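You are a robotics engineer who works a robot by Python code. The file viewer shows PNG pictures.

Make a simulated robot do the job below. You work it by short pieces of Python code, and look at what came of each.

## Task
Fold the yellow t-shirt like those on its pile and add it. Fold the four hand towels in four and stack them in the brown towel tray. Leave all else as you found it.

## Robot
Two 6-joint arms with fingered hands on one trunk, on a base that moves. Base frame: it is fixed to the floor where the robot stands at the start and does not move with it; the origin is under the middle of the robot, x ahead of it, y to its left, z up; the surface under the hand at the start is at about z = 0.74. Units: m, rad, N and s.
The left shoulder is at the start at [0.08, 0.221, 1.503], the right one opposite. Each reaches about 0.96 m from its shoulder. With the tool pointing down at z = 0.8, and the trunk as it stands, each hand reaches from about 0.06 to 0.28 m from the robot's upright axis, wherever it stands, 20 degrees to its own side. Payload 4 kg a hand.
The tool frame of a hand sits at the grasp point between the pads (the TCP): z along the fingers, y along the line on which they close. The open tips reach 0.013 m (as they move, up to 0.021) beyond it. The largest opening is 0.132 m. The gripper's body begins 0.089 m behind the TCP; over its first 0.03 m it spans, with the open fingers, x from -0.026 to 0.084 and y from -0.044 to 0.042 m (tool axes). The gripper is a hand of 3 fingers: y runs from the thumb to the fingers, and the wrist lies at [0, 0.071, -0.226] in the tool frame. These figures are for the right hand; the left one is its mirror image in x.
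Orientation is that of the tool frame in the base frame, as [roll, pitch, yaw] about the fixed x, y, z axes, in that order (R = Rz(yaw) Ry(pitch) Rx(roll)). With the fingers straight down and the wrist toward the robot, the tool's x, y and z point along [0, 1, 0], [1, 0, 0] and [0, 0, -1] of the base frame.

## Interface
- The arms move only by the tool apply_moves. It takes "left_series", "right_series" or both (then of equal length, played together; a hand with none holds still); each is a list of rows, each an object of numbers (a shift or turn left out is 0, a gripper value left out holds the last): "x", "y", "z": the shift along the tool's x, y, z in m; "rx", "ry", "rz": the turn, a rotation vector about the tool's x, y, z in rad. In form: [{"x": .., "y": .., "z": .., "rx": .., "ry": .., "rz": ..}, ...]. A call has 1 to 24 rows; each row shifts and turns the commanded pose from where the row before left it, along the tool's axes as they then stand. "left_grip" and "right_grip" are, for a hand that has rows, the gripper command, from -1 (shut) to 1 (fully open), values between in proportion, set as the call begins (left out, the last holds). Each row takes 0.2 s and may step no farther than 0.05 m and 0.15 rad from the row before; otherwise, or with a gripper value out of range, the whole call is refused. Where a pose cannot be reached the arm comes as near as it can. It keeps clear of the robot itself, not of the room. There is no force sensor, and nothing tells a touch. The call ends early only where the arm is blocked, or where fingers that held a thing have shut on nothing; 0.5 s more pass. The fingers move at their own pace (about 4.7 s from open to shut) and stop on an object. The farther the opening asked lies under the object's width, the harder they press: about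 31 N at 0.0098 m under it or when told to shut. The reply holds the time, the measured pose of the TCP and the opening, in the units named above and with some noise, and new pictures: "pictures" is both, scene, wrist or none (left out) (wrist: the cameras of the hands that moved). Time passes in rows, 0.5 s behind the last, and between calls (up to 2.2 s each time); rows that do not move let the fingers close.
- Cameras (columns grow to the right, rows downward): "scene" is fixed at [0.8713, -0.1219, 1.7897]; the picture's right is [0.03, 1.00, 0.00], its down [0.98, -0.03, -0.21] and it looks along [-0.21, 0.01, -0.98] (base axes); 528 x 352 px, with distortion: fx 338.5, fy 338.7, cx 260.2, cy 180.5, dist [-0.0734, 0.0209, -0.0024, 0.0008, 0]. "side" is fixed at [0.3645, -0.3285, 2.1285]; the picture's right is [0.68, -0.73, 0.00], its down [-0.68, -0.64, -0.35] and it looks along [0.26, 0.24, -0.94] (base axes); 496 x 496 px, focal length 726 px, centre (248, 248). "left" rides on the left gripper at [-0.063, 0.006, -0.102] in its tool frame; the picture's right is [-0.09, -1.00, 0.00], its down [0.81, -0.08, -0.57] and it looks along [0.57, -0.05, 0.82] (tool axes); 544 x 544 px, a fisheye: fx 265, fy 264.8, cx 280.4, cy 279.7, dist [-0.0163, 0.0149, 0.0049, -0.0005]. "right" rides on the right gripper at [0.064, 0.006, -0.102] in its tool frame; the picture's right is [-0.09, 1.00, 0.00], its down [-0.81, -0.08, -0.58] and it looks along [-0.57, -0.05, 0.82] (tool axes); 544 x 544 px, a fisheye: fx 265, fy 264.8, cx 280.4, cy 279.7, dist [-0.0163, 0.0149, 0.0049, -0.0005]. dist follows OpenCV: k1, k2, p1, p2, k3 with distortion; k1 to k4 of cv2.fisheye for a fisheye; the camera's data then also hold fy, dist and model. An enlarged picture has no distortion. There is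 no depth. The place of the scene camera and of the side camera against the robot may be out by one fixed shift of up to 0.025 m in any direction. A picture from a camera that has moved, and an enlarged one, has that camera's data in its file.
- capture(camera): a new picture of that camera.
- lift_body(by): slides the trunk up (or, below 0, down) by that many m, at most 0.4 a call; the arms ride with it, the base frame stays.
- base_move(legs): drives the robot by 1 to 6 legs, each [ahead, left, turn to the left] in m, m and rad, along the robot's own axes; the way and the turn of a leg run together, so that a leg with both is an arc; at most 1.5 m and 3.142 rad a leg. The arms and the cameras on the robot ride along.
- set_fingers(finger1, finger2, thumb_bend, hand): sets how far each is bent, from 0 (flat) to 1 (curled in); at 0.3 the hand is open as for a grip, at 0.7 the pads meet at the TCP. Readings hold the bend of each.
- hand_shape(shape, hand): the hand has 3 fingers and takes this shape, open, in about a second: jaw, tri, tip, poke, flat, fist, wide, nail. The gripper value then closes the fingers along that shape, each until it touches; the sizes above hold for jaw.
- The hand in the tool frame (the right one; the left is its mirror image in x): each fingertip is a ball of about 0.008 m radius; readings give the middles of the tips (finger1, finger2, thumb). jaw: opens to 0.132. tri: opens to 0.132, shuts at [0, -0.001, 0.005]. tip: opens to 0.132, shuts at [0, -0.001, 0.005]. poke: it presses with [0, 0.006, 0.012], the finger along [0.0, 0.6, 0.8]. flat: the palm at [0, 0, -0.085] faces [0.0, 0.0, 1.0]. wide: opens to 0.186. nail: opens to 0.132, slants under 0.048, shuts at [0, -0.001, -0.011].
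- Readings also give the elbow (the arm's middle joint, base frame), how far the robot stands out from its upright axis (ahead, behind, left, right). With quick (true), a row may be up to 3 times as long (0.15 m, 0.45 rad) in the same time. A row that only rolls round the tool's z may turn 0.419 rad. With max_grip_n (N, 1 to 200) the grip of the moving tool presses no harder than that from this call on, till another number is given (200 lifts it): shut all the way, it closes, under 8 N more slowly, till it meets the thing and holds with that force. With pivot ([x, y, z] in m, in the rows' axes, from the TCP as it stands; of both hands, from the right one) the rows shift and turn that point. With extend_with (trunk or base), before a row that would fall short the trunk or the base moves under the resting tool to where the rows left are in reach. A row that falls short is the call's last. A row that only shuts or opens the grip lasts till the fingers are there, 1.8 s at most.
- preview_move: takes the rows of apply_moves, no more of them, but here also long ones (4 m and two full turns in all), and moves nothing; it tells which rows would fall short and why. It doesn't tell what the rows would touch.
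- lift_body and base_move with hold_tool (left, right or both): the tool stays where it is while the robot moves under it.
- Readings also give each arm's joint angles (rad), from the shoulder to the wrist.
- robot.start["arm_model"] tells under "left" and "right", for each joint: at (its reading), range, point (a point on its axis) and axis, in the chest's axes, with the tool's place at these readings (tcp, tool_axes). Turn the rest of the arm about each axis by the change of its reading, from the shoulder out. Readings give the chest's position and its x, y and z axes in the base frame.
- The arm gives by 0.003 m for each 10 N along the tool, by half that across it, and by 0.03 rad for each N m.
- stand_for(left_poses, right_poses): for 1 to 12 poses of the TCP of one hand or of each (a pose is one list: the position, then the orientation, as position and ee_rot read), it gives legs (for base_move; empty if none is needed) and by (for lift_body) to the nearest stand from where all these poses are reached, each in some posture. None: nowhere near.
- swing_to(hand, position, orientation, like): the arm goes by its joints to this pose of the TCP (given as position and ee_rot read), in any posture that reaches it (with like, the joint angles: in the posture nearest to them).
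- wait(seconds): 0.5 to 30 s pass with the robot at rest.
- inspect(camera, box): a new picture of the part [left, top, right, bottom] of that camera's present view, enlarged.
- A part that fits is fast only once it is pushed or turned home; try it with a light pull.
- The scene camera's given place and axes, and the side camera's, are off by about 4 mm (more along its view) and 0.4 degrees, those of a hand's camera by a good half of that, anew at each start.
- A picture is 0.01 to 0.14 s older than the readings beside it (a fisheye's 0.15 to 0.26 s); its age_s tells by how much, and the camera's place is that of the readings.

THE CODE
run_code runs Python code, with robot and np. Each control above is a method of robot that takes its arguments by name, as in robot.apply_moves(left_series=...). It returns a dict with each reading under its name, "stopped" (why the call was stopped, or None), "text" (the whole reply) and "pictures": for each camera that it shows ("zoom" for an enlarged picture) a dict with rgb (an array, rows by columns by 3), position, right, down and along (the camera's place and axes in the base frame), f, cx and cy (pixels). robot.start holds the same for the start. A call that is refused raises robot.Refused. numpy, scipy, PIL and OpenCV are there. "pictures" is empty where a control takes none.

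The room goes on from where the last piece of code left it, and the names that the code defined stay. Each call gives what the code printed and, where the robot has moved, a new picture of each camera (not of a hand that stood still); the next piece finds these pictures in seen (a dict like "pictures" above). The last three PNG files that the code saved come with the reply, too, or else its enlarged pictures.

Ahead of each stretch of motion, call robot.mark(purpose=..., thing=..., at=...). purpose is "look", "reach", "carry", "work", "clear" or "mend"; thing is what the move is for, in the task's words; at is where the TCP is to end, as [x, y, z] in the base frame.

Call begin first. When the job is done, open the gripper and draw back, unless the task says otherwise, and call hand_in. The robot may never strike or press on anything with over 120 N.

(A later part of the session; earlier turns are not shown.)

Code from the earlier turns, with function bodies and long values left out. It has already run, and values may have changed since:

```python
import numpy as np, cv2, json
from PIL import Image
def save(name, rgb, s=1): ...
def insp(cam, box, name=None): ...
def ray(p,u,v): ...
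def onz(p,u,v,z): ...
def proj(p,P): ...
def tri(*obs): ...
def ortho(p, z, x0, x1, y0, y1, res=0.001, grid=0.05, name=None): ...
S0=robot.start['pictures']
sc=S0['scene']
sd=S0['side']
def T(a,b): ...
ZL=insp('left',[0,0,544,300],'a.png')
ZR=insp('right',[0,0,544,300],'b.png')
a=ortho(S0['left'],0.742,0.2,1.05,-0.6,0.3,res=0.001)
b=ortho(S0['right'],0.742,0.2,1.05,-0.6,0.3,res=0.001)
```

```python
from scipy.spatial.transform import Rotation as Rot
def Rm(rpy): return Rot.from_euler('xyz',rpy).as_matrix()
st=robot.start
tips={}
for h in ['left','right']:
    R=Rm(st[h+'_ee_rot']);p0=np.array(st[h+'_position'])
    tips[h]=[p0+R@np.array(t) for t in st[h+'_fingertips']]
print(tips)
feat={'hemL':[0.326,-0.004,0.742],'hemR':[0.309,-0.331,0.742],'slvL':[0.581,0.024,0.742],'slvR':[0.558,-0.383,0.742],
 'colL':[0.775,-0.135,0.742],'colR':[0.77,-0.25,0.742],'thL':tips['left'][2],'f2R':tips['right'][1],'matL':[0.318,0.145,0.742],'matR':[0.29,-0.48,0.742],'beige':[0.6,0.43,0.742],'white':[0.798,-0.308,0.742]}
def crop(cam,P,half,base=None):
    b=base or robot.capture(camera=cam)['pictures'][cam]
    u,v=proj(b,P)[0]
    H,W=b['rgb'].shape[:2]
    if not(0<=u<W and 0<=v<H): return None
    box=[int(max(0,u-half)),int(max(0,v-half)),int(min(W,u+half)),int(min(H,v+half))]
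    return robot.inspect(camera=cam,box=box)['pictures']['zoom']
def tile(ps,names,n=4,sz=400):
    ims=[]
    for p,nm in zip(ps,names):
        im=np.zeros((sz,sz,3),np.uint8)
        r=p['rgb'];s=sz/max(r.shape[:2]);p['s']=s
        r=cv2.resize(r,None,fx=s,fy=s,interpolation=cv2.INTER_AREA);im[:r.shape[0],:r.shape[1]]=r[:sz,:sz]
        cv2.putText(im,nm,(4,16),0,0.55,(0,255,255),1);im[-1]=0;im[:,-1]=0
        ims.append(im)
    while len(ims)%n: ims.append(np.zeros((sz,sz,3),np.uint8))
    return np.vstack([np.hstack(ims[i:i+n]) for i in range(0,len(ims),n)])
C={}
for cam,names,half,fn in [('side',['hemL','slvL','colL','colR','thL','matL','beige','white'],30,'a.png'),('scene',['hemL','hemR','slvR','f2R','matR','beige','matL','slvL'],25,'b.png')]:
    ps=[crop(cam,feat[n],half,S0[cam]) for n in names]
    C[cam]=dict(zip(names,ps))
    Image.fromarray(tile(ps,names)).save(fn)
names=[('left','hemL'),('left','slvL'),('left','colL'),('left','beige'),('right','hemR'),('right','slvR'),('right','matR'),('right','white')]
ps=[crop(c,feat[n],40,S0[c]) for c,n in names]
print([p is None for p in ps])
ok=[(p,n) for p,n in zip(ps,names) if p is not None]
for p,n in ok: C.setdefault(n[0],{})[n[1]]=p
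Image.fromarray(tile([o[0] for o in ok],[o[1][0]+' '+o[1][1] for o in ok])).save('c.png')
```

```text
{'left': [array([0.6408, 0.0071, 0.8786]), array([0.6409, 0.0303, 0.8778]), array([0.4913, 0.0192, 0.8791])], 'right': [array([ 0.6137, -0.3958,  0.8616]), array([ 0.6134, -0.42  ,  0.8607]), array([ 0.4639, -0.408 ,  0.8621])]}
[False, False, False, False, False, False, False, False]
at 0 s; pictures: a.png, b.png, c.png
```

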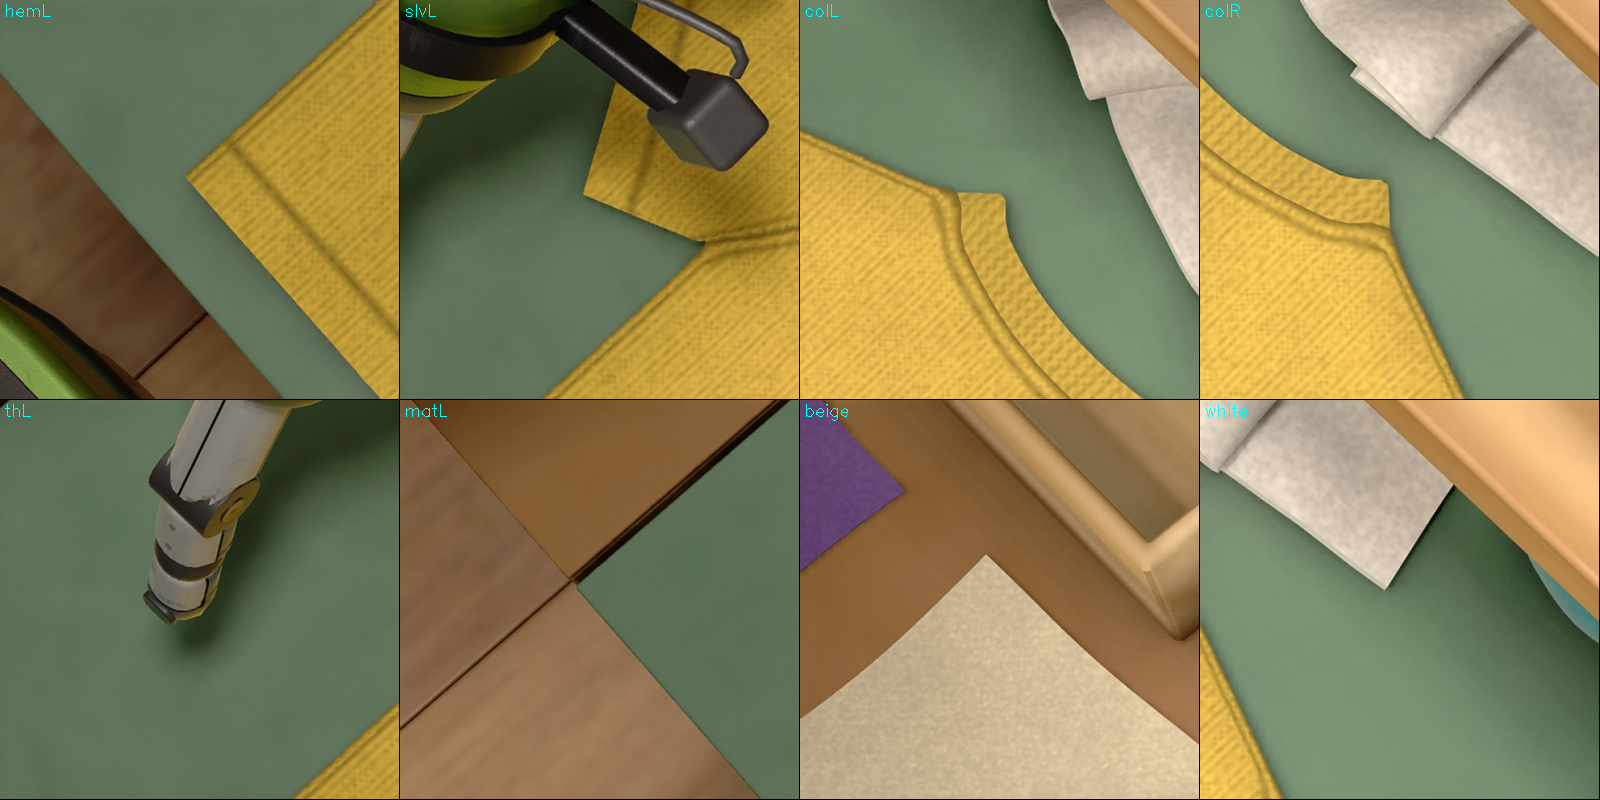

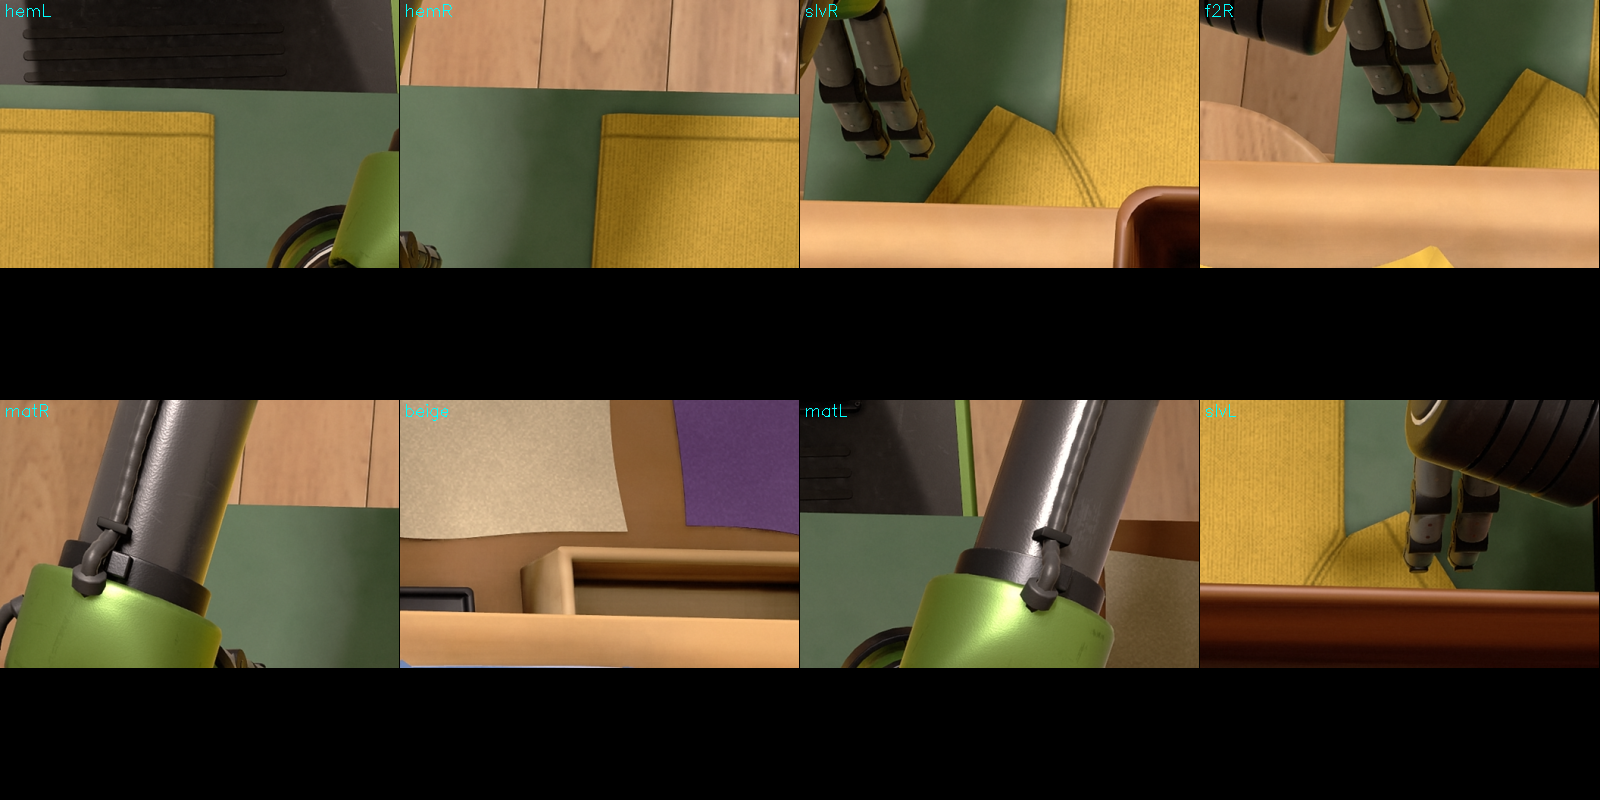

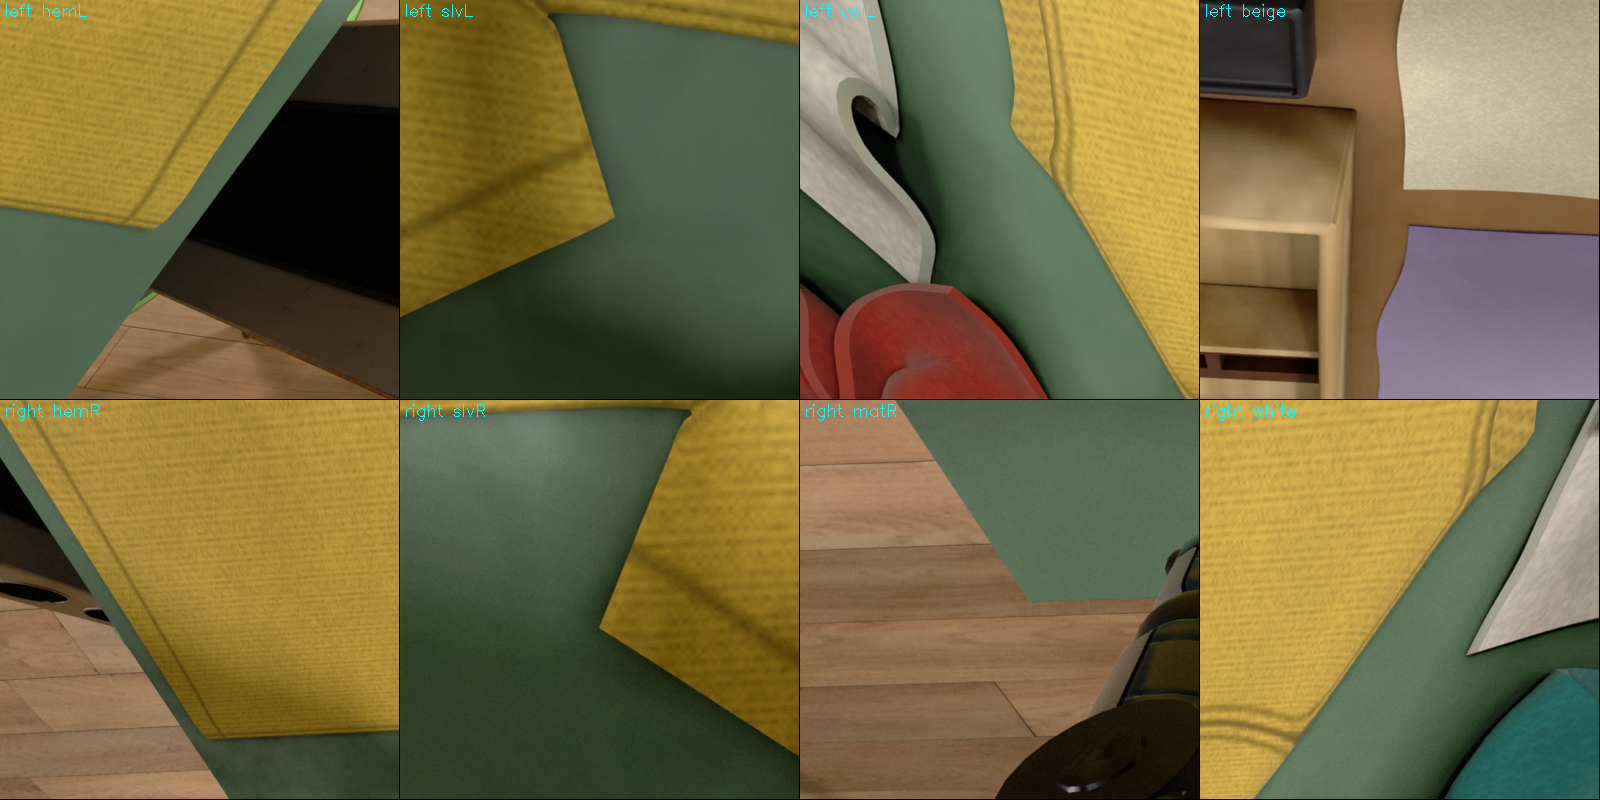

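```python
from scipy.optimize import least_squares
O=[('side','hemL','hemL',186,178),('side','slvL','slvL',183,194),('side','slvL','apL',304,241),('side','colL','colL',205,195),('side','colR','colR',188,182),('side','thL','thL',181,192),('side','beige','beige',186,155),('side','beige','purple',105,90),('side','white','white',186,189),
('scene','hemL','hemL',213,113),('scene','hemR','hemR',202,114),('scene','slvR','slvR',196,105),('scene','slvR','apR',257,135),('scene','f2R','f2R',203,106),('scene','f2R','f1R',247,104),('scene','beige','beige',227,131),('scene','beige','purple',287,125),('scene','slvL','slvL',207,111),('scene','slvL','apL',146,137),('scene','slvL','f1L',223,155),('scene','slvL','f2L',265,153),
('left','hemL','hemL',158,229),('left','slvL','slvL',214,217),('left','slvL','apL',150,14),('left','colL','colL',211,126),('left','beige','beige',203,189),('left','beige','purple',209,226),
('right','hemR','hemR',208,340),('right','slvR','slvR',199,228),('right','slvR','apR',290,11),('right','white','white',267,255),('right','white','colR',335,33)]
known={'thL':tips['left'][2],'f1L':tips['left'][0],'f2L':tips['left'][1],'f1R':tips['right'][0],'f2R':tips['right'][1]}
free=['hemL','hemR','slvL','slvR','apL','apR','colL','colR','beige','purple','white']
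init={**feat,'apL':[0.595,-0.015,.742],'apR':[0.577,-0.347,.742],'purple':[0.6,0.47,.742]}
cams=['scene','side','left','right']
rays=[(c,n)+ray(C[c][t],u/C[c][t]['s'],v/C[c][t]['s']) for c,t,n,u,v in O]
def res(x):
    sh=x[:3];zt=x[3];cp={c:x[4+6*i:10+6*i] for i,c in enumerate(cams)};pts={n:x[28+3*i:31+3*i] for i,n in enumerate(free)};pts.update(known)
    r=list(sh/0.015)+[(zt-0.742)/0.006]
    for c in cams:
        k=1 if c in('scene','side') else 0.55
        r+=list(cp[c][:3]/(0.003*k))+list(cp[c][3:]/(0.005*k))
    for n in free:
        r.append((pts[n][2]-zt-{'white':0.002,'beige':-0.002,'purple':-0.002}.get(n,0))/(0.003 if n in('beige','purple','white') else 0.001))
    for c,n,o,d in rays:
        o2=o+cp[c][:3]+(sh if c in('scene','side') else 0);d2=Rot.from_rotvec(cp[c][3:]).apply(d)
        e=pts[n]-o2;e=e-d2*(e@d2)
        r+=list(e/(0.002 if n in known else 0.0007))
    return np.array(r)
x0=np.r_[0,0,0,0.742,np.zeros(24),np.concatenate([init[n] for n in free])]
s=least_squares(res,x0);x=s.x
print('shift',x[:3],'zt',x[3],'cost',s.cost)
for i,c in enumerate(cams):print(c,x[4+6*i:10+6*i])
for i,n in enumerate(free):print(n,x[28+3*i:31+3*i])
J=s.jac;cov=np.linalg.inv(J.T@J);print(np.sqrt(np.diag(cov))[:4])
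CAL={c:(x[4+6*i:7+6*i]+x[:3],Rot.from_rotvec(x[7+6*i:10+6*i])) for i,c in enumerate(cams[:2])}
def fix(p,cam):
    q=dict(p)
    if cam in CAL and not p.get('fixed'):
        t,R=CAL[cam];q['position']=np.array(p['position'])+t
        for k in('right','down','along'):q[k]=R.apply(np.array(p[k],float))
        q['fixed']=True
    return q
sc=fix(S0['scene'],'scene');sd=fix(S0['side'],'side')
print('tray near-left rim',T((962,430),(482,205)))
print('tray near-right rim',T((497,418),(828,530)))
print('tray far-left rim',T((975,803),(738,-5)))
print('tray far-right rim',T((478,797),(1095,285)))
print('tray floor far-left',T((919,770),(722,88)))
print('pile shoulder',T((450,488),(910,586)))
print('pile collar',T((398,461),(940,652)))
print('pile collar2',T((267,461),(1066,763)))
print('blue corner',T((1042,772),(640,0)), T((985,767),(672,42)))
```

```text
shift [ 0.0061 -0.0042 -0.0159] zt 0.7453134593017915 cost 10.060604055178896
scene [ 0.0001 -0.0009  0.0004  0.004  -0.0039  0.008 ]
side [ 0.0001  0.0008 -0.0011  0.0003  0.0013  0.0027]
left [-0.     -0.0004 -0.0008 -0.0018  0.0004 -0.0025]
right [ 0.0006 -0.0004  0.0005 -0.0006  0.0004 -0.0011]
hemL [ 0.3311 -0.004   0.7455]
hemR [ 0.3149 -0.3347  0.7452]
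slvL [0.5794 0.0216 0.7454]
slvR [ 0.5586 -0.3844  0.7455]
apL [ 0.5938 -0.0146  0.7452]
apR [ 0.5772 -0.3491  0.7447]
colL [ 0.7756 -0.1393  0.7453]
colR [ 0.7701 -0.245   0.7459]
beige [0.6074 0.4339 0.7436]
purple [0.6048 0.47   0.7439]
white [ 0.7954 -0.304   0.7444]
[0.0037 0.0041 0.0043 0.0016]
tray near-left rim (array([0.7534, 0.0881, 1.2229]), array([0.0011, 0.0011]))
tray near-right rim (array([ 0.7353, -0.2219,  1.2217]), array([0.0028, 0.0028]))
tray far-left rim (array([0.9934, 0.0763, 1.2209]), array([0.0001, 0.0001]))
tray far-right rim (array([ 0.98  , -0.2356,  1.2186]), array([0.0003, 0.0003]))
tray floor far-left (array([0.9874, 0.0718, 1.1273]), array([0.0011, 0.0011]))
pile shoulder (array([ 0.7708, -0.2726,  1.1475]), array([0., 0.]))
pile collar (array([ 0.7493, -0.3134,  1.1472]), array([0.0005, 0.0005]))
pile collar2 (array([ 0.7467, -0.4143,  1.1477]), array([0.0002, 0.0002]))
blue corner (array([0.989 , 0.1551, 1.1511]), array([0.0024, 0.0024])) (array([0.9855, 0.1189, 1.1384]), array([0.0027, 0.0027]))
at 0 s; pictures: none, as the robot has not moved
```

```python
def zoom(cam,box):
    return fix(robot.inspect(camera=cam,box=[int(b) for b in box])['pictures']['zoom'],cam)
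ortho(sc,1.135,0.65,1.1,-0.55,0.45,res=0.0007,name='a.png')
z1=zoom('scene',[60,165,200,320])
z2=zoom('side',[380,160,496,380])
a=ortho(z1,1.147,0.7,1.02,-0.5,-0.22,res=0.0005)
b=ortho(z2,1.147,0.7,1.02,-0.5,-0.22,res=0.0005)
Image.fromarray(np.hstack([a,b])).save('b.png')
z3=zoom('side',[395,230,496,360]);save('c.png',z3['rgb'],2)
```

```text
at 0 s; pictures: a.png, b.png, c.png
```

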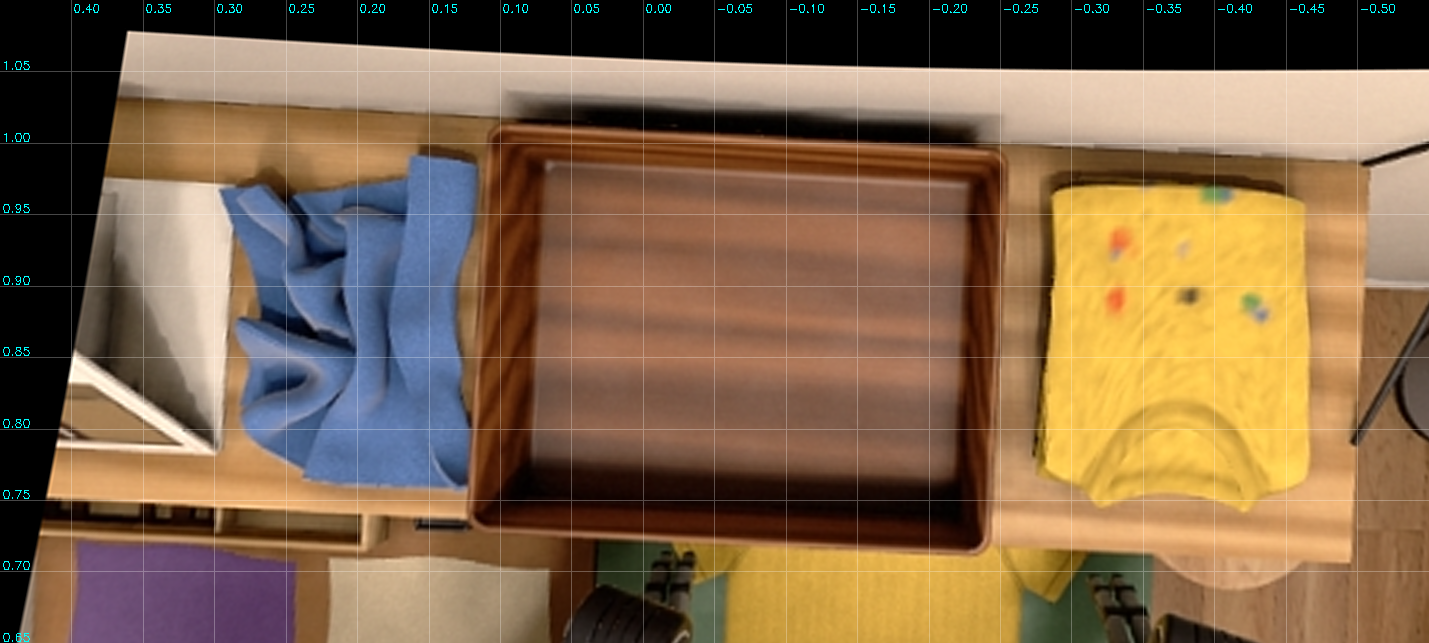

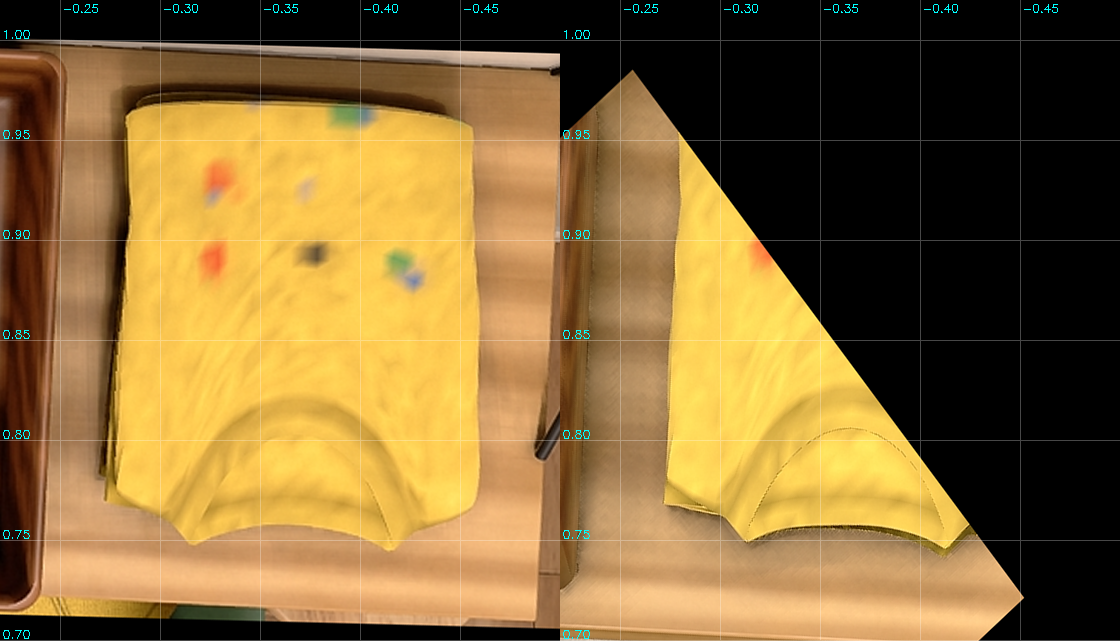

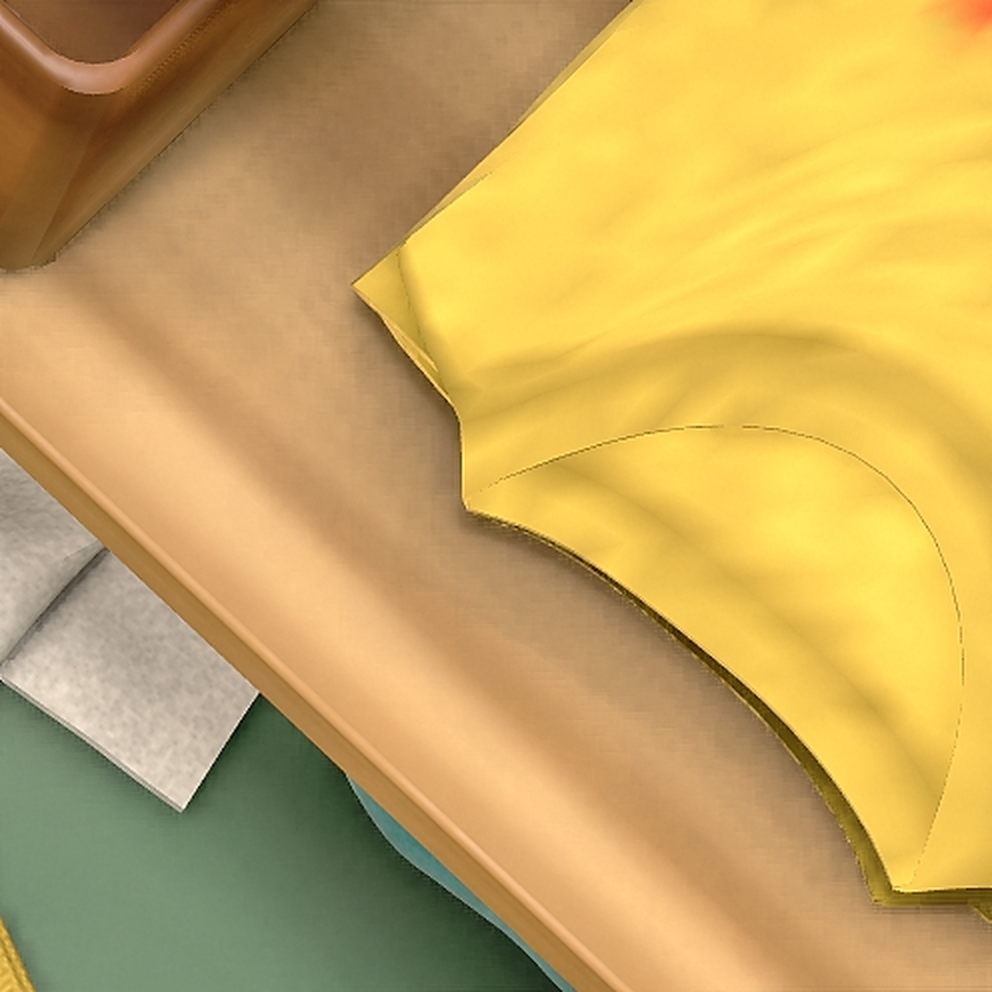

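```python
AM=robot.start['arm_model']
ZT=0.743
def rv(a,t):
    a=np.asarray(a,float);a=a/np.linalg.norm(a);K=np.array([[0,-a[2],a[1]],[a[2],0,-a[0]],[-a[1],a[0],0]])
    return np.eye(3)+np.sin(t)*K+(1-np.cos(t))*K@K
JI=[0,1,3,4,5,6]
def fk(h,q,chest):
    m=AM[h];R=np.eye(3);t=np.zeros(3);pts=[];axs=[]
    for i in range(7):
        P=np.array(m['point'][i]);pts.append(R@P+t)
        if i==2: axs.append(np.zeros(3));continue
        a=np.array(m['axis'][i]);axs.append(R@a)
        Ri=rv(a,q[i]-m['at'][i]);t=t+R@(P-Ri@P);R=R@Ri
    cp,cR=chest
    return cR@(R@np.array(m['tcp'])+t)+cp, cR@R@np.array(m['tool_axes']).T, np.array(pts)@cR.T+cp, np.array(axs)@cR.T
def chest_of(r): return np.array(r['chest position']),np.array(r['chest axes']).T
CH0=chest_of(st)
for h in('left','right'):
    p,R,pts,_=fk(h,st[h+'_joint angles'],CH0);print(p,st[h+'_position'],Rot.from_matrix(R).as_euler('xyz'),pts[3],pts[5])
def ik(h,P,R,chest,q0,it=60):
    q=np.array(q0,float);rg=np.array(AM[h]['range'])
    for _ in range(it):
        p,Rc,pts,axs=fk(h,q,chest)
        e=np.r_[P-p,0.3*Rot.from_matrix(R@Rc.T).as_rotvec()]
        if np.linalg.norm(e)<2e-4:break
        J=np.array([np.r_[np.cross(axs[i],p-pts[i]),0.3*axs[i]] for i in JI]).T
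        dq=J.T@np.linalg.solve(J@J.T+1e-4*np.eye(6),e);dq*=min(1,0.4/np.abs(dq).max())
        q[JI]+=dq;q=np.clip(q,rg[:,0],rg[:,1])
    return q,np.linalg.norm(e)
def TR(psi,lean=(0,0)):
    # tool down, tool y at azimuth psi (deg); lean=(azimuth deg toward which the fingers point, tilt deg)
    a=np.radians(psi);y=np.array([np.cos(a),np.sin(a),0]);z=np.array([0,0,-1.]);R=np.stack([np.cross(y,z),y,z],1)
    if lean[1]:
        b=np.radians(lean[0]);d=np.array([np.cos(b),np.sin(b),0]);R=rv(np.cross(z,d),np.radians(lean[1]))@R
    return R
YAW=-0.05
def to_room(P):
    P=np.atleast_2d(P);c,s=np.cos(-YAW),np.sin(-YAW)
    return np.stack([c*P[:,0]-s*P[:,1],s*P[:,0]+c*P[:,1],P[:,2]],1)
print(to_room(np.array([[0.707,-0.495,1.12],[0.75,0.41,1.12],[0.987,-0.505,1.12],[1.033,0.36,1.12],[0.7534,0.0881,1.22],[0.7353,-0.2219,1.22],[0.9934,0.0763,1.22],[0.98,-0.2356,1.22]])))
def spheres(h,q,chest):
    p,R,pts,axs=fk(h,q,chest);S=[]
    for a,b,r,n in[(pts[1],pts[3],0.065,6),(pts[3],pts[4],0.06,3),(pts[4],pts[5],0.045,6)]:
        for t in np.linspace(0,1,n):S.append(np.r_[a+(b-a)*t,r])
    for s_ in(-0.02,0.02):S.append(np.r_[pts[5]+axs[5]*s_,0.048])
    S.append(np.r_[pts[6],0.045])
    sx=1 if h=='right' else -1
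    for v,r in[((0,0.01,-0.14),0.045),((0,0,-0.105),0.042),((sx*0.068,0.006,-0.108),0.02),((0,0.025,-0.06),0.026),((0,-0.025,-0.06),0.018)]:
        S.append(np.r_[p+R@np.array(v),r])
    return np.array(S)
def boxd(P,lo,hi):
    d=np.maximum(np.array(lo)-P,P-np.array(hi));return np.linalg.norm(np.maximum(d,0),axis=1)+np.minimum(d.max(1),0)
BOX={'shelf':([0.725,-0.465,1.09],[1.02,0.9,1.122]),'wall':([1.01,-2,0],[1.3,2,3]),'table':([0.312,-0.47,0.68],[1.02,0.85,ZT]),
 'trayF':([0.74,-0.19,1.12],[0.752,0.131,1.224]),'trayB':([0.984,-0.19,1.12],[0.996,0.131,1.224]),'trayL':([0.74,0.119,1.12],[0.996,0.131,1.224]),'trayR':([0.74,-0.19,1.12],[0.996,-0.178,1.224]),
 'lantern':([0.76,0.335,1.12],[0.97,0.6,1.42])}
def clear(h,q,chest):
    S=spheres(h,q,chest);P=to_room(S[:,:3])
    return min((float((boxd(P,*b)-S[:,3]).min()),k) for k,b in BOX.items())
def armgap(ql,qr,chest):
    A=spheres('left',ql,chest);B=spheres('right',qr,chest)
    return float((np.linalg.norm(A[:,None,:3]-B[None,:,:3],axis=2)-A[:,None,3]-B[None,:,3]).min())
def margin(h,q):
    rg=np.array(AM[h]['range']);return float(np.minimum(q-rg[:,0],rg[:,1]-q)[JI].min())
def seed(h,psi):
    s=1 if h=='left' else -1
    return np.array([0,0.6,0,1.0,0,-1.3,0.0])
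def solve(h,P,R,chest,psi):
    # walk from the start posture by turning
    q=np.array(st[h+'_joint angles']);q[3]=1.0
    for a in np.linspace(0,psi,6)[:-1]: q,e=ik(h,np.array([0.5,chest[0][1]+(0.15 if h=='left' else -0.15),chest[0][2]-0.55]),TR(a),chest,q,15)
    return ik(h,np.array(P,float),R,chest,q)
for by in(0,-0.185):
  for H in(1.35,1.25,1.15):
    ch=(np.array([0.005,by,H]),np.eye(3));print('base y',by,'H',H)
    for h,P,psi in[('left',(0.345,-0.01,0.755),90),('left',(0.345,-0.17,0.755),90),('right',(0.66,0.06,0.755),-90),('right',(0.66,-0.27,0.755),-90),('right',(0.33,-0.33,0.755),-90),('left',(0.63,-0.43,0.755),90),('left',(0.75,-0.11,0.755),135),('right',(0.75,-0.27,0.755),-135),('left',(0.85,0.05,0.76),135),('right',(0.82,-0.45,0.76),-135)]:
        q,e=solve(h,P,TR(psi),ch,psi);print('  ',h,P,psi,'e%.3f'%e,np.round(q[JI],2),'m%.2f'%margin(h,q),'%.3f %s'%clear(h,q,ch))
```

```text
[0.564  0.0205 0.8852] [0.5668, 0.0189, 0.8832] [ 3.1405 -0.0004  1.5715] [0.3352 0.1286 1.2418] [0.6345 0.0204 1.111 ]
[ 0.5366 -0.4071  0.8684] [0.5394, -0.408, 0.8659] [3.1392 0.0001 1.5704] [ 0.3007 -0.2988  1.2079] [ 0.6068 -0.4072  1.0941]
[[ 0.7309 -0.459   1.12  ]
 [ 0.7286  0.447   1.12  ]
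 [ 1.011  -0.455   1.12  ]
 [ 1.0137  0.4112  1.12  ]
 [ 0.7481  0.1256  1.22  ]
 [ 0.7455 -0.1849  1.22  ]
 [ 0.9883  0.1259  1.22  ]
 [ 0.9906 -0.1863  1.22  ]]
base y 0 H 1.35
   left (0.345, -0.01, 0.755) 90 e0.000 [-0.55 -0.19  1.89  0.6  -1.33  2.08] m0.67 0.046 table
   left (0.345, -0.17, 0.755) 90 e0.000 [-0.88  0.09  1.59  0.47 -1.15  2.38] m0.62 0.046 table
   right (0.66, 0.06, 0.755) -90 e0.000 [-0.35  0.85  0.37  0.75 -1.09  1.6 ] m0.34 0.046 table
   right (0.66, -0.27, 0.755) -90 e0.000 [ 0.21  0.67  0.71  0.68 -1.56  1.29] m0.45 0.046 table
   right (0.33, -0.33, 0.755) -90 e0.021 [ 0.63 -0.2   1.89  0.63 -2.01  1.14] m0.00 0.045 table
   left (0.63, -0.43, 0.755) 90 e0.172 [-0.81  0.92  0.43  0.37 -0.83  2.32] m0.40 0.110 table
   left (0.75, -0.11, 0.755) 135 e0.061 [-0.43  0.97  0.2   0.41 -0.5   2.51] m0.16 0.062 shelf
   right (0.75, -0.27, 0.755) -135 e0.013 [ 0.16  0.89  0.3   0.72 -0.88  1.82] m0.27 0.046 shelf
   left (0.85, 0.05, 0.76) 135 e0.106 [-0.17  1.02  0.17  0.5  -0.62  2.26] m0.13 0.012 shelf
   right (0.82, -0.45, 0.76) -135 e0.114 [ 0.39  1.02  0.17  0.69 -0.95  1.67] m0.13 0.004 shelf
base y 0 H 1.25
   left (0.345, -0.01, 0.755) 90 e0.000 [-0.55 -0.15  2.14  0.58 -1.58  2.25] m0.42 0.046 table
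   left (0.345, -0.17, 0.755) 90 e0.000 [-0.88  0.13  1.84  0.43 -1.41  2.51] m0.50 0.046 table
   right (0.66, 0.06, 0.755) -90 e0.000 [-0.35  0.7   0.95  0.66 -1.42  1.89] m0.59 0.046 table
   right (0.66, -0.27, 0.755) -90 e0.000 [ 0.21  0.62  1.1   0.71 -1.82  1.51] m0.19 0.046 table
   right (0.33, -0.33, 0.755) -90 e0.118 [ 0.65 -0.14  2.16  0.78 -2.01  1.38] m0.00 0.058 table
   left (0.63, -0.43, 0.755) 90 e0.130 [-0.81  1.03  0.43  0.41 -0.94  2.31] m0.40 0.082 table
   left (0.75, -0.11, 0.755) 135 e0.012 [-0.43  0.93  0.54  0.29 -0.82  2.66] m0.34 0.052 table
   right (0.75, -0.27, 0.755) -135 e0.000 [ 0.16  0.75  0.86  0.59 -1.22  2.1 ] m0.79 0.046 table
   left (0.85, 0.05, 0.76) 135 e0.063 [-0.17  1.13  0.18  0.51 -0.75  2.28] m0.15 0.031 shelf
   right (0.82, -0.45, 0.76) -135 e0.072 [ 0.39  1.13  0.19  0.69 -1.07  1.72] m0.16 0.025 shelf
base y 0 H 1.15
   left (0.345, -0.01, 0.755) 90 e0.000 [-0.55 -0.01  2.33  0.61 -1.85  2.44] m0.15 0.046 table
   left (0.345, -0.17, 0.755) 90 e0.000 [-0.88  0.24  2.01  0.42 -1.67  2.62] m0.34 0.046 table
   right (0.66, 0.06, 0.755) -90 e0.000 [-0.35  0.74  1.17  0.65 -1.63  2.05] m0.38 0.046 table
   right (0.66, -0.27, 0.755) -90 e0.000 [ 0.21  0.67  1.3   0.77 -2.01  1.69] m0.00 0.046 table
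   right (0.33, -0.33, 0.755) -90 e0.214 [ 0.71  0.05  2.35  1.17 -2.01  1.84] m0.00 0.071 table
   left (0.63, -0.43, 0.755) 90 e0.098 [-0.81  1.13  0.48  0.43 -1.07  2.34] m0.44 0.064 table
   left (0.75, -0.11, 0.755) 135 e0.000 [-0.43  1.    0.67  0.27 -1.03  2.72] m0.28 0.046 table
   right (0.75, -0.27, 0.755) -135 e0.000 [ 0.16  0.78  1.1   0.55 -1.45  2.25] m0.56 0.046 table
   left (0.85, 0.05, 0.76) 135 e0.031 [-0.17  1.14  0.43  0.42 -1.01  2.42] m0.40 0.042 shelf
   right (0.82, -0.45, 0.76) -135 e0.044 [ 0.39  1.14  0.43  0.62 -1.31  1.9 ] m0.40 0.036 shelf
base y -0.185 H 1.35
   left (0.345, -0.01, 0.755) 90 e0.000 [ 0.09 -0.31  1.99  0.7  -1.71  1.57] m0.30 0.046 table
   left (0.345, -0.17, 0.755) 90 e0.000 [-0.48 -0.23  1.92  0.62 -1.37  2.02] m0.64 0.046 table
   right (0.66, 0.06, 0.755) -90 e0.080 [-0.6   1.    0.17  0.7  -0.83  1.81] m0.14 0.075 table
   right (0.66, -0.27, 0.755) -90 e0.000 [-0.11  0.62  0.79  0.71 -1.38  1.56] m0.62 0.046 table
   right (0.33, -0.33, 0.755) -90 e0.000 [-0.02 -0.36  2.02  0.7  -1.63  1.64] m0.37 0.046 table
   left (0.63, -0.43, 0.755) 90 e0.060 [-0.63  1.05  0.03  0.72 -0.77  1.78] m0.00 0.069 table
   left (0.75, -0.11, 0.755) 135 e0.010 [-0.16  0.9   0.29  0.61 -0.69  2.14] m0.25 0.049 table
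   right (0.75, -0.27, 0.755) -135 e0.007 [-0.14  0.89  0.3   0.63 -0.7   2.11] m0.27 0.049 table
   left (0.85, 0.05, 0.76) 135 e0.097 [ 0.09  1.01  0.17  0.64 -0.76  1.94] m0.13 0.010 shelf
   right (0.82, -0.45, 0.76) -135 e0.075 [ 0.14  1.    0.17  0.69 -0.8   1.86] m0.13 0.017 shelf
base y -0.185 H 1.25
   left (0.345, -0.01, 0.755) 90 e0.000 [ 0.09 -0.27  2.25  0.75 -1.94  1.78] m0.07 0.046 table
   left (0.345, -0.17, 0.755) 90 e0.000 [-0.48 -0.18  2.17  0.61 -1.62  2.2 ] m0.39 0.046 table
   right (0.66, 0.06, 0.755) -90 e0.034 [-0.6   0.99  0.43  0.61 -1.07  1.99] m0.40 0.057 table
   right (0.66, -0.27, 0.755) -90 e0.000 [-0.11  0.59  1.15  0.7  -1.63  1.76] m0.38 0.046 table
   right (0.33, -0.33, 0.755) -90 e0.000 [-0.02 -0.32  2.29  0.74 -1.86  1.85] m0.14 0.046 table
   left (0.63, -0.43, 0.755) 90 e0.009 [-0.63  0.98  0.43  0.63 -1.05  1.98] m0.40 0.050 table
   left (0.75, -0.11, 0.755) 135 e0.000 [-0.16  0.75  0.86  0.45 -1.07  2.4 ] m0.60 0.046 table
   right (0.75, -0.27, 0.755) -135 e0.000 [-0.14  0.74  0.88  0.46 -1.08  2.39] m0.61 0.046 table
   left (0.85, 0.05, 0.76) 135 e0.055 [ 0.09  1.12  0.18  0.63 -0.9   1.99] m0.15 0.031 shelf
   right (0.82, -0.45, 0.76) -135 e0.033 [ 0.14  1.13  0.16  0.66 -0.93  1.92] m0.13 0.037 shelf
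base y -0.185 H 1.15
   left (0.345, -0.01, 0.755) 90 e0.067 [ 0.1  -0.12  2.45  0.9  -2.01  2.07] m0.00 0.055 table
   left (0.345, -0.17, 0.755) 90 e0.000 [-0.48 -0.04  2.36  0.65 -1.89  2.39] m0.12 0.046 table
   right (0.66, 0.06, 0.755) -90 e0.000 [-0.6   1.22  0.24  0.64 -1.11  1.98] m0.20 0.046 table
   right (0.66, -0.27, 0.755) -90 e0.000 [-0.11  0.64  1.35  0.72 -1.82  1.93] m0.18 0.046 table
   right (0.33, -0.33, 0.755) -90 e0.041 [-0.01 -0.17  2.49  0.85 -2.01  2.12] m0.00 0.051 table
   left (0.63, -0.43, 0.755) 90 e0.000 [-0.63  0.98  0.71  0.57 -1.29  2.15] m0.67 0.046 table
   left (0.75, -0.11, 0.755) 135 e0.000 [-0.16  0.78  1.11  0.4  -1.31  2.52] m0.48 0.046 table
   right (0.75, -0.27, 0.755) -135 e0.000 [-0.14  0.77  1.12  0.41 -1.32  2.51] m0.49 0.046 table
   left (0.85, 0.05, 0.76) 135 e0.023 [ 0.09  1.14  0.43  0.55 -1.14  2.16] m0.40 0.041 shelf
   right (0.82, -0.45, 0.76) -135 e0.000 [ 0.14  1.12  0.45  0.59 -1.18  2.1 ] m0.42 0.045 shelf
at 0 s; pictures: none, as the robot has not moved
```

```python
from scipy.interpolate import CubicSpline, PchipInterpolator
from scipy.spatial.transform import Slerp, RotationSpline
RZ=rv([0,0,1],YAW)
def B(P): return np.array(P,float)@RZ.T          # room -> base
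def Rr(P): return np.array(P,float)@RZ           # base -> room
def pose(x,y,z,psi,az=0,tilt=0): return (B([x,y,z]),RZ@TR(psi,(az,tilt)))
def roomcam(p):
    q=dict(p)
    for k in('position','right','down','along'): q[k]=Rr(p[k])
    return q
def top(p,z,x0,x1,y0,y1,res=0.001,grid=0.05,name=None): return ortho(roomcam(p),z,x0,x1,y0,y1,res,grid,name)
def check(h,poses,ch,q):
    out=[]
    for P,R in poses:
        q,e=ik(h,P,R,ch,q);out.append((q.copy(),e))
    return out
for H in(1.3,1.25,1.2):
  ch=(np.array([0.005,-0.185,H]),np.eye(3))
  for nm,Ls,Rs in[('left fold, left far',[(0.665,0.08,.755),(0.665,-0.06,.9),(0.665,-0.19,.765)],[(0.35,-0.015,.755),(0.35,-0.06,.8),(0.35,-0.095,.765)]),
                 ('left fold, left near',[(0.35,-0.015,.755),(0.35,-0.06,.8),(0.35,-0.095,.765)],[(0.665,0.08,.755),(0.665,-0.06,.9),(0.665,-0.19,.765)]),
                 ('right fold, right far',[(0.35,-0.29,.755),(0.35,-0.245,.8),(0.35,-0.21,.765)],[(0.665,-0.386,.755),(0.665,-0.245,.9),(0.665,-0.115,.765)]),
                 ('right fold, right near',[(0.665,-0.386,.755),(0.665,-0.245,.9),(0.665,-0.115,.765)],[(0.35,-0.29,.755),(0.35,-0.245,.8),(0.35,-0.21,.765)])]:
    print(H,nm)
    for a,b in zip(Ls,Rs):
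        pl=pose(*a,90);pr=pose(*b,-90)
        ql,el=solve('left',*pl,ch,90);qr,er=solve('right',*pr,ch,-90)
        print('    e %.3f %.3f m %.2f %.2f'%(el,er,margin('left',ql),margin('right',qr)),'%.3f %s'%clear('left',ql,ch),'%.3f %s'%clear('right',qr,ch),'gap %.3f'%armgap(ql,qr,ch))
a=top(S0['left'],0.745,0.28,0.85,-0.1,0.2,res=0.0007);b=top(S0['right'],0.745,0.28,0.85,-0.5,-0.2,res=0.0007);c=top(sd,0.745,0.28,0.85,-0.45,0.2,res=0.0007)
Image.fromarray(np.hstack([a,b,c])).save('a.png')
```

```text
1.3 left fold, left far
    e 0.000 0.000 m 0.33 0.54 0.046 table 0.046 table gap 0.052
    e 0.000 0.000 m 0.16 0.54 0.006 shelf 0.091 table gap 0.016
    e 0.000 0.000 m 0.62 0.60 0.056 table 0.056 table gap 0.011
1.3 left fold, left near
    e 0.000 0.054 m 0.20 0.01 0.046 table 0.064 table gap 0.126
    e 0.000 0.000 m 0.20 0.47 0.091 table 0.002 shelf gap 0.134
    e 0.000 0.000 m 0.36 0.55 0.056 table 0.056 table gap 0.153
1.3 right fold, right far
    e 0.000 0.000 m 0.65 0.33 0.046 table 0.046 table gap 0.065
    e 0.000 0.000 m 0.50 0.19 0.091 table 0.004 shelf gap 0.039
    e 0.000 0.000 m 0.55 0.67 0.056 table 0.056 table gap 0.030
1.3 right fold, right near
    e 0.041 0.000 m 0.40 0.35 0.061 table 0.046 table gap 0.092
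    e 0.000 0.000 m 0.41 0.32 0.003 shelf 0.091 table gap 0.112
    e 0.000 0.000 m 0.51 0.44 0.056 table 0.056 table gap 0.134
1.25 left fold, left far
    e 0.000 0.000 m 0.21 0.48 0.046 table 0.046 table gap 0.028
    e 0.000 0.000 m 0.08 0.44 0.004 shelf 0.091 table gap -0.001
    e 0.000 0.000 m 0.50 0.49 0.056 table 0.056 table gap -0.013
1.25 left fold, left near
    e 0.000 0.031 m 0.09 0.40 0.046 table 0.056 table gap 0.105
    e 0.000 0.000 m 0.08 0.38 0.091 table 0.001 shelf gap 0.121
    e 0.000 0.000 m 0.24 0.43 0.056 table 0.056 table gap 0.146
1.25 right fold, right far
    e 0.000 0.000 m 0.53 0.22 0.046 table 0.046 table gap 0.044
    e 0.000 0.000 m 0.37 0.11 0.091 table 0.003 shelf gap 0.023
    e 0.000 0.000 m 0.42 0.55 0.056 table 0.056 table gap 0.012
1.25 right fold, right near
    e 0.020 0.000 m 0.40 0.23 0.053 table 0.046 table gap 0.085
    e 0.000 0.000 m 0.32 0.20 0.002 shelf 0.091 table gap 0.098
    e 0.000 0.000 m 0.39 0.32 0.056 table 0.056 table gap 0.121
1.2 left fold, left far
    e 0.000 0.000 m 0.11 0.42 0.046 table 0.046 table gap 0.009
    e 0.000 0.000 m 0.00 0.30 0.003 shelf 0.091 table gap -0.011
    e 0.000 0.000 m 0.40 0.36 0.056 table 0.056 table gap -0.027
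1.2 left fold, left near
    e 0.011 0.013 m 0.00 0.33 0.047 table 0.049 table gap 0.098
    e 0.017 0.000 m 0.00 0.29 0.092 table -0.000 shelf gap 0.108
    e 0.000 0.000 m 0.11 0.33 0.056 table 0.056 table gap 0.139
1.2 right fold, right far
    e 0.000 0.000 m 0.40 0.12 0.046 table 0.046 table gap 0.034
    e 0.000 0.000 m 0.23 0.03 0.091 table 0.001 shelf gap 0.017
    e 0.000 0.000 m 0.28 0.44 0.056 table 0.056 table gap -0.002
1.2 right fold, right near
    e 0.000 0.000 m 0.22 0.10 0.046 table 0.046 table gap 0.088
    e 0.000 0.000 m 0.24 0.07 0.001 shelf 0.091 table gap 0.086
    e 0.000 0.000 m 0.29 0.21 0.056 table 0.056 table gap 0.114
at 0 s; pictures: a.png
```

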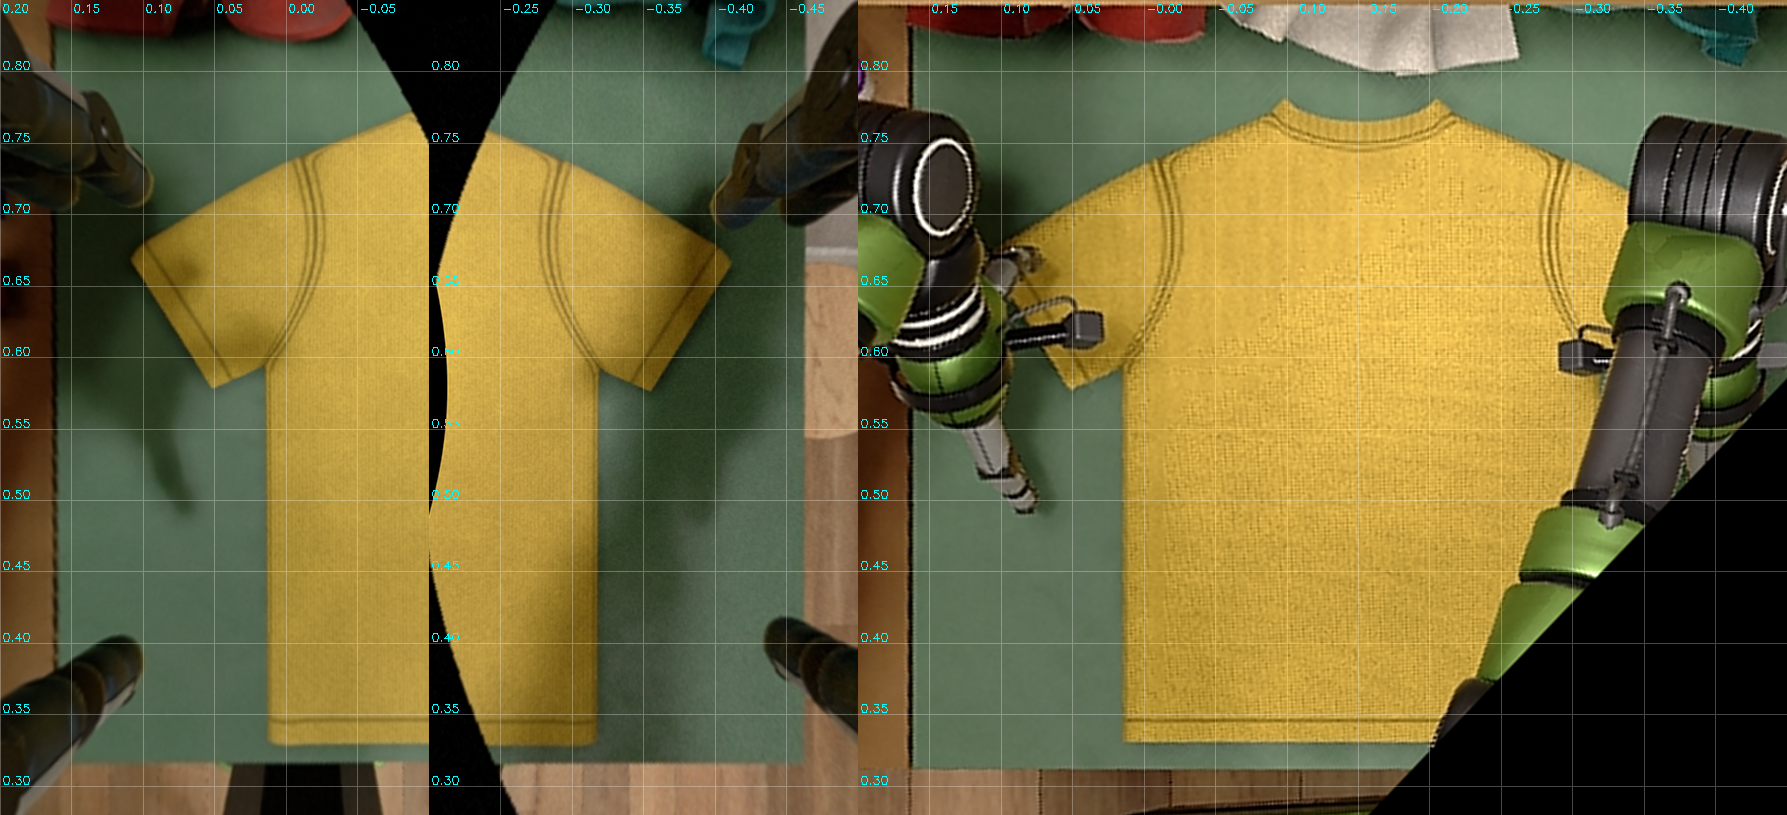

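```python
LAST=dict(robot.start);CMD={}
def meas(h,r=None):
    r=r or LAST; return np.array(r[h+'_position'],float),Rm(r[h+'_ee_rot'])
def rebase():
    for h in('left','right'):CMD[h]=meas(h)
rebase()
def psi_of(R):
    R=RZ.T@R;return np.degrees(np.arctan2(R[1,1],R[0,1]))
def report(hs=('left','right')):
    for h in hs:
        P,R=meas(h);Pc,Rc=CMD[h]
        T_=np.array([Rr(P+R@np.array(t)) for t in LAST[h+'_fingertips']])
        print(h,Rr(P),'psi %.0f'%psi_of(R),'err mm',np.round(Rr(P-Pc)*1000,1),'rot',np.round(Rr(Rot.from_matrix(R@Rc.T).as_rotvec()),3),'w',LAST[h+'_width'],LAST[h+'_bend'],'tipz',T_[:,2])
    print('t',LAST['clock'],'chest',LAST['chest position'],'stopped',LAST['stopped'])
def upd(r):
    global LAST
    LAST={**LAST,**{k:v for k,v in r.items()}};return r
def ease(n,a=0.3,b=None):
    b=a if b is None else b
    t=(np.arange(n*20)+0.5)/(n*20);v=np.minimum(1,np.minimum(t/max(a,1e-6),(1-t)/max(b,1e-6)));s=np.cumsum(v);return (s/s[-1])[19::20]
def curve(h,keys,ts=None,start=None):
    ks=[start or CMD[h]]+list(keys)
    P=np.array([k[0] for k in ks]);Rs=Rot.from_matrix(np.array([k[1] for k in ks]))
    if ts is None:
        d=np.maximum(np.linalg.norm(np.diff(P,axis=0),axis=1),(Rs[1:]*Rs[:-1].inv()).magnitude()/3)+1e-5
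        ts=np.r_[0,np.cumsum(d)]/d.sum()
    else: ts=np.r_[0,ts]/ts[-1]
    fp=PchipInterpolator(ts,P) if len(ks)>2 else (lambda s:P[0]+np.outer(s,P[1]-P[0]))
    fr=Slerp(ts,Rs)
    return lambda s:list(zip(fp(np.clip(s,0,1)),fr(np.clip(s,0,1)).as_matrix()))
def rows_of(start,poses):
    rows=[];P0,R0=start
    for P,R in poses:
        d=R0.T@(P-P0);w=Rot.from_matrix(R0.T@R).as_rotvec()
        rows.append(dict(x=float(d[0]),y=float(d[1]),z=float(d[2]),rx=float(w[0]),ry=float(w[1]),rz=float(w[2])));P0,R0=P,R
    return rows
def plan(L=None,R=None,v=0.04,w=0.135,ts=None,n=None,a=0.25,b=None):
    cs={h:curve(h,k,ts) for h,k in(('left',L),('right',R)) if k}
    for N in range(n or 2,120):
        s=ease(N,a,b);out={h:c(s) for h,c in cs.items()};ok=True
        for h in out:
            for r in rows_of(CMD[h],out[h]):
                if np.linalg.norm([r['x'],r['y'],r['z']])>v or np.linalg.norm([r['rx'],r['ry'],r['rz']])>w: ok=False;break
        if ok:return out
def vet(pl,ch=None,show=True,q0=None):
    ch=ch or chest_of(LAST);N=len(next(iter(pl.values())));Q={}
    for h in('left','right'):
        q=np.array((q0 or {}).get(h,LAST[h+'_joint angles']),float)
        if h in pl:
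            c=check(h,pl[h],ch,q);Q[h]=[k[0] for k in c]
            cl=[clear(h,k,ch) for k in Q[h]];mg=[margin(h,k) for k in Q[h]];es=[k[1] for k in c]
            if show:print(h,'N',N,'maxerr %.3f@%d'%(max(es),np.argmax(es)),'margin %.2f@%d'%(min(mg),np.argmin(mg)),'clear %.3f %s'%min(cl),'@%d'%cl.index(min(cl)),'q',np.round(Q[h][-1][JI],2))
        else:Q[h]=[q]*N
    g=[armgap(a,b,ch) for a,b in zip(Q['left'],Q['right'])]
    if show:print('armgap %.3f@%d'%(min(g),np.argmin(g)))
    return {h:Q[h][-1] for h in Q}
def gv(wd): return float(np.clip(2*wd/0.132-1,-1,1))
def run(pl,gl=None,gr=None,pics=None,quiet=False,**kw):
    N=len(next(iter(pl.values())));k=int(np.ceil(N/24));cuts=[int(round(i*N/k)) for i in range(k+1)]
    for i in range(k):
        a={h+'_series':rows_of(CMD[h],pl[h][cuts[i]:cuts[i+1]]) for h in pl}
        if i==0:
            if gl is not None:a['left_grip']=gv(gl)
            if gr is not None:a['right_grip']=gv(gr)
        if pics and i==k-1:a['pictures']=pics
        r=upd(robot.apply_moves(**a,**kw))
        for h in pl:CMD[h]=pl[h][cuts[i+1]-1]
        if r['stopped']:
            print('STOPPED',r['text']);report();rebase();raise RuntimeError('stopped')
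    if not quiet:report(list(pl))
    return r
def mark(purpose,thing,P): robot.mark(purpose=purpose,thing=thing,at=[float(x) for x in (P[0] if isinstance(P,tuple) else P)])
mark('reach','yellow t-shirt',B([0.6586,0.067,0.76]))
r=upd(robot.base_move(legs=[[0,-0.185,0]]));rebase();print(r['text'])
pl=plan(L=[pose(0.60,0.067,0.86,87)],R=[pose(0.45,-0.3,0.9,-45),pose(0.37,-0.1,0.87,-90)])
vet(pl)
```

```text
clock: 2.5
left_position: [0.5664, -0.1605, 0.8828]
left_ee_rot: [-3.138, -0.002, 1.571]
left_width: 0.1319
left_shape: jaw
left_bend: [0.3, 0.3, 0.3]
left_fingertips: [[-0.0118, 0.074, 0.0045], [0.0114, 0.0741, 0.0053], [0.0003, -0.0755, 0.0042]]
left_joint angles: [-0.347, 0.705, 0.0, 0.583, 0.237, -1.946, 0.36]
left_elbow: [0.335, -0.052, 1.242]
right_position: [0.5389, -0.5873, 0.8665]
right_ee_rot: [-3.14, -0.002, 1.571]
right_width: 0.1319
right_shape: jaw
right_bend: [0.3, 0.3, 0.3]
right_fingertips: [[0.0122, 0.0743, 0.0042], [-0.012, 0.074, 0.0051], [0.0, -0.0755, 0.0039]]
right_joint angles: [0.34, 0.569, 0.0, 0.775, -0.237, -2.002, -0.367]
right_elbow: [0.3, -0.479, 1.208]
trunk travel left (down, up): [-0.756, 0.084]
robot x, y, heading: [-0.0022, -0.1817, 0.007]
stands out: [0.7, 0.29, 0.31, 0.46]
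chest position: [0.0047, -0.1804, 1.5033]
chest axes: [[1.0, -0.0006, -0.0033], [0.0006, 1.0, 0.0004], [0.0033, -0.0004, 1.0]]
left N 19 maxerr 0.000@16 margin 0.09@2 clear 0.027 shelf @1 q [ 0.12  0.48  0.91  0.68 -1.57  1.28]
right N 19 maxerr 0.104@5 margin 0.00@1 clear 0.060 shelf @1 q [-0.64 -0.08  1.67  0.57 -1.16  2.15]
armgap 0.135@18
at 2 s; pictures: scene, right, left, side
```

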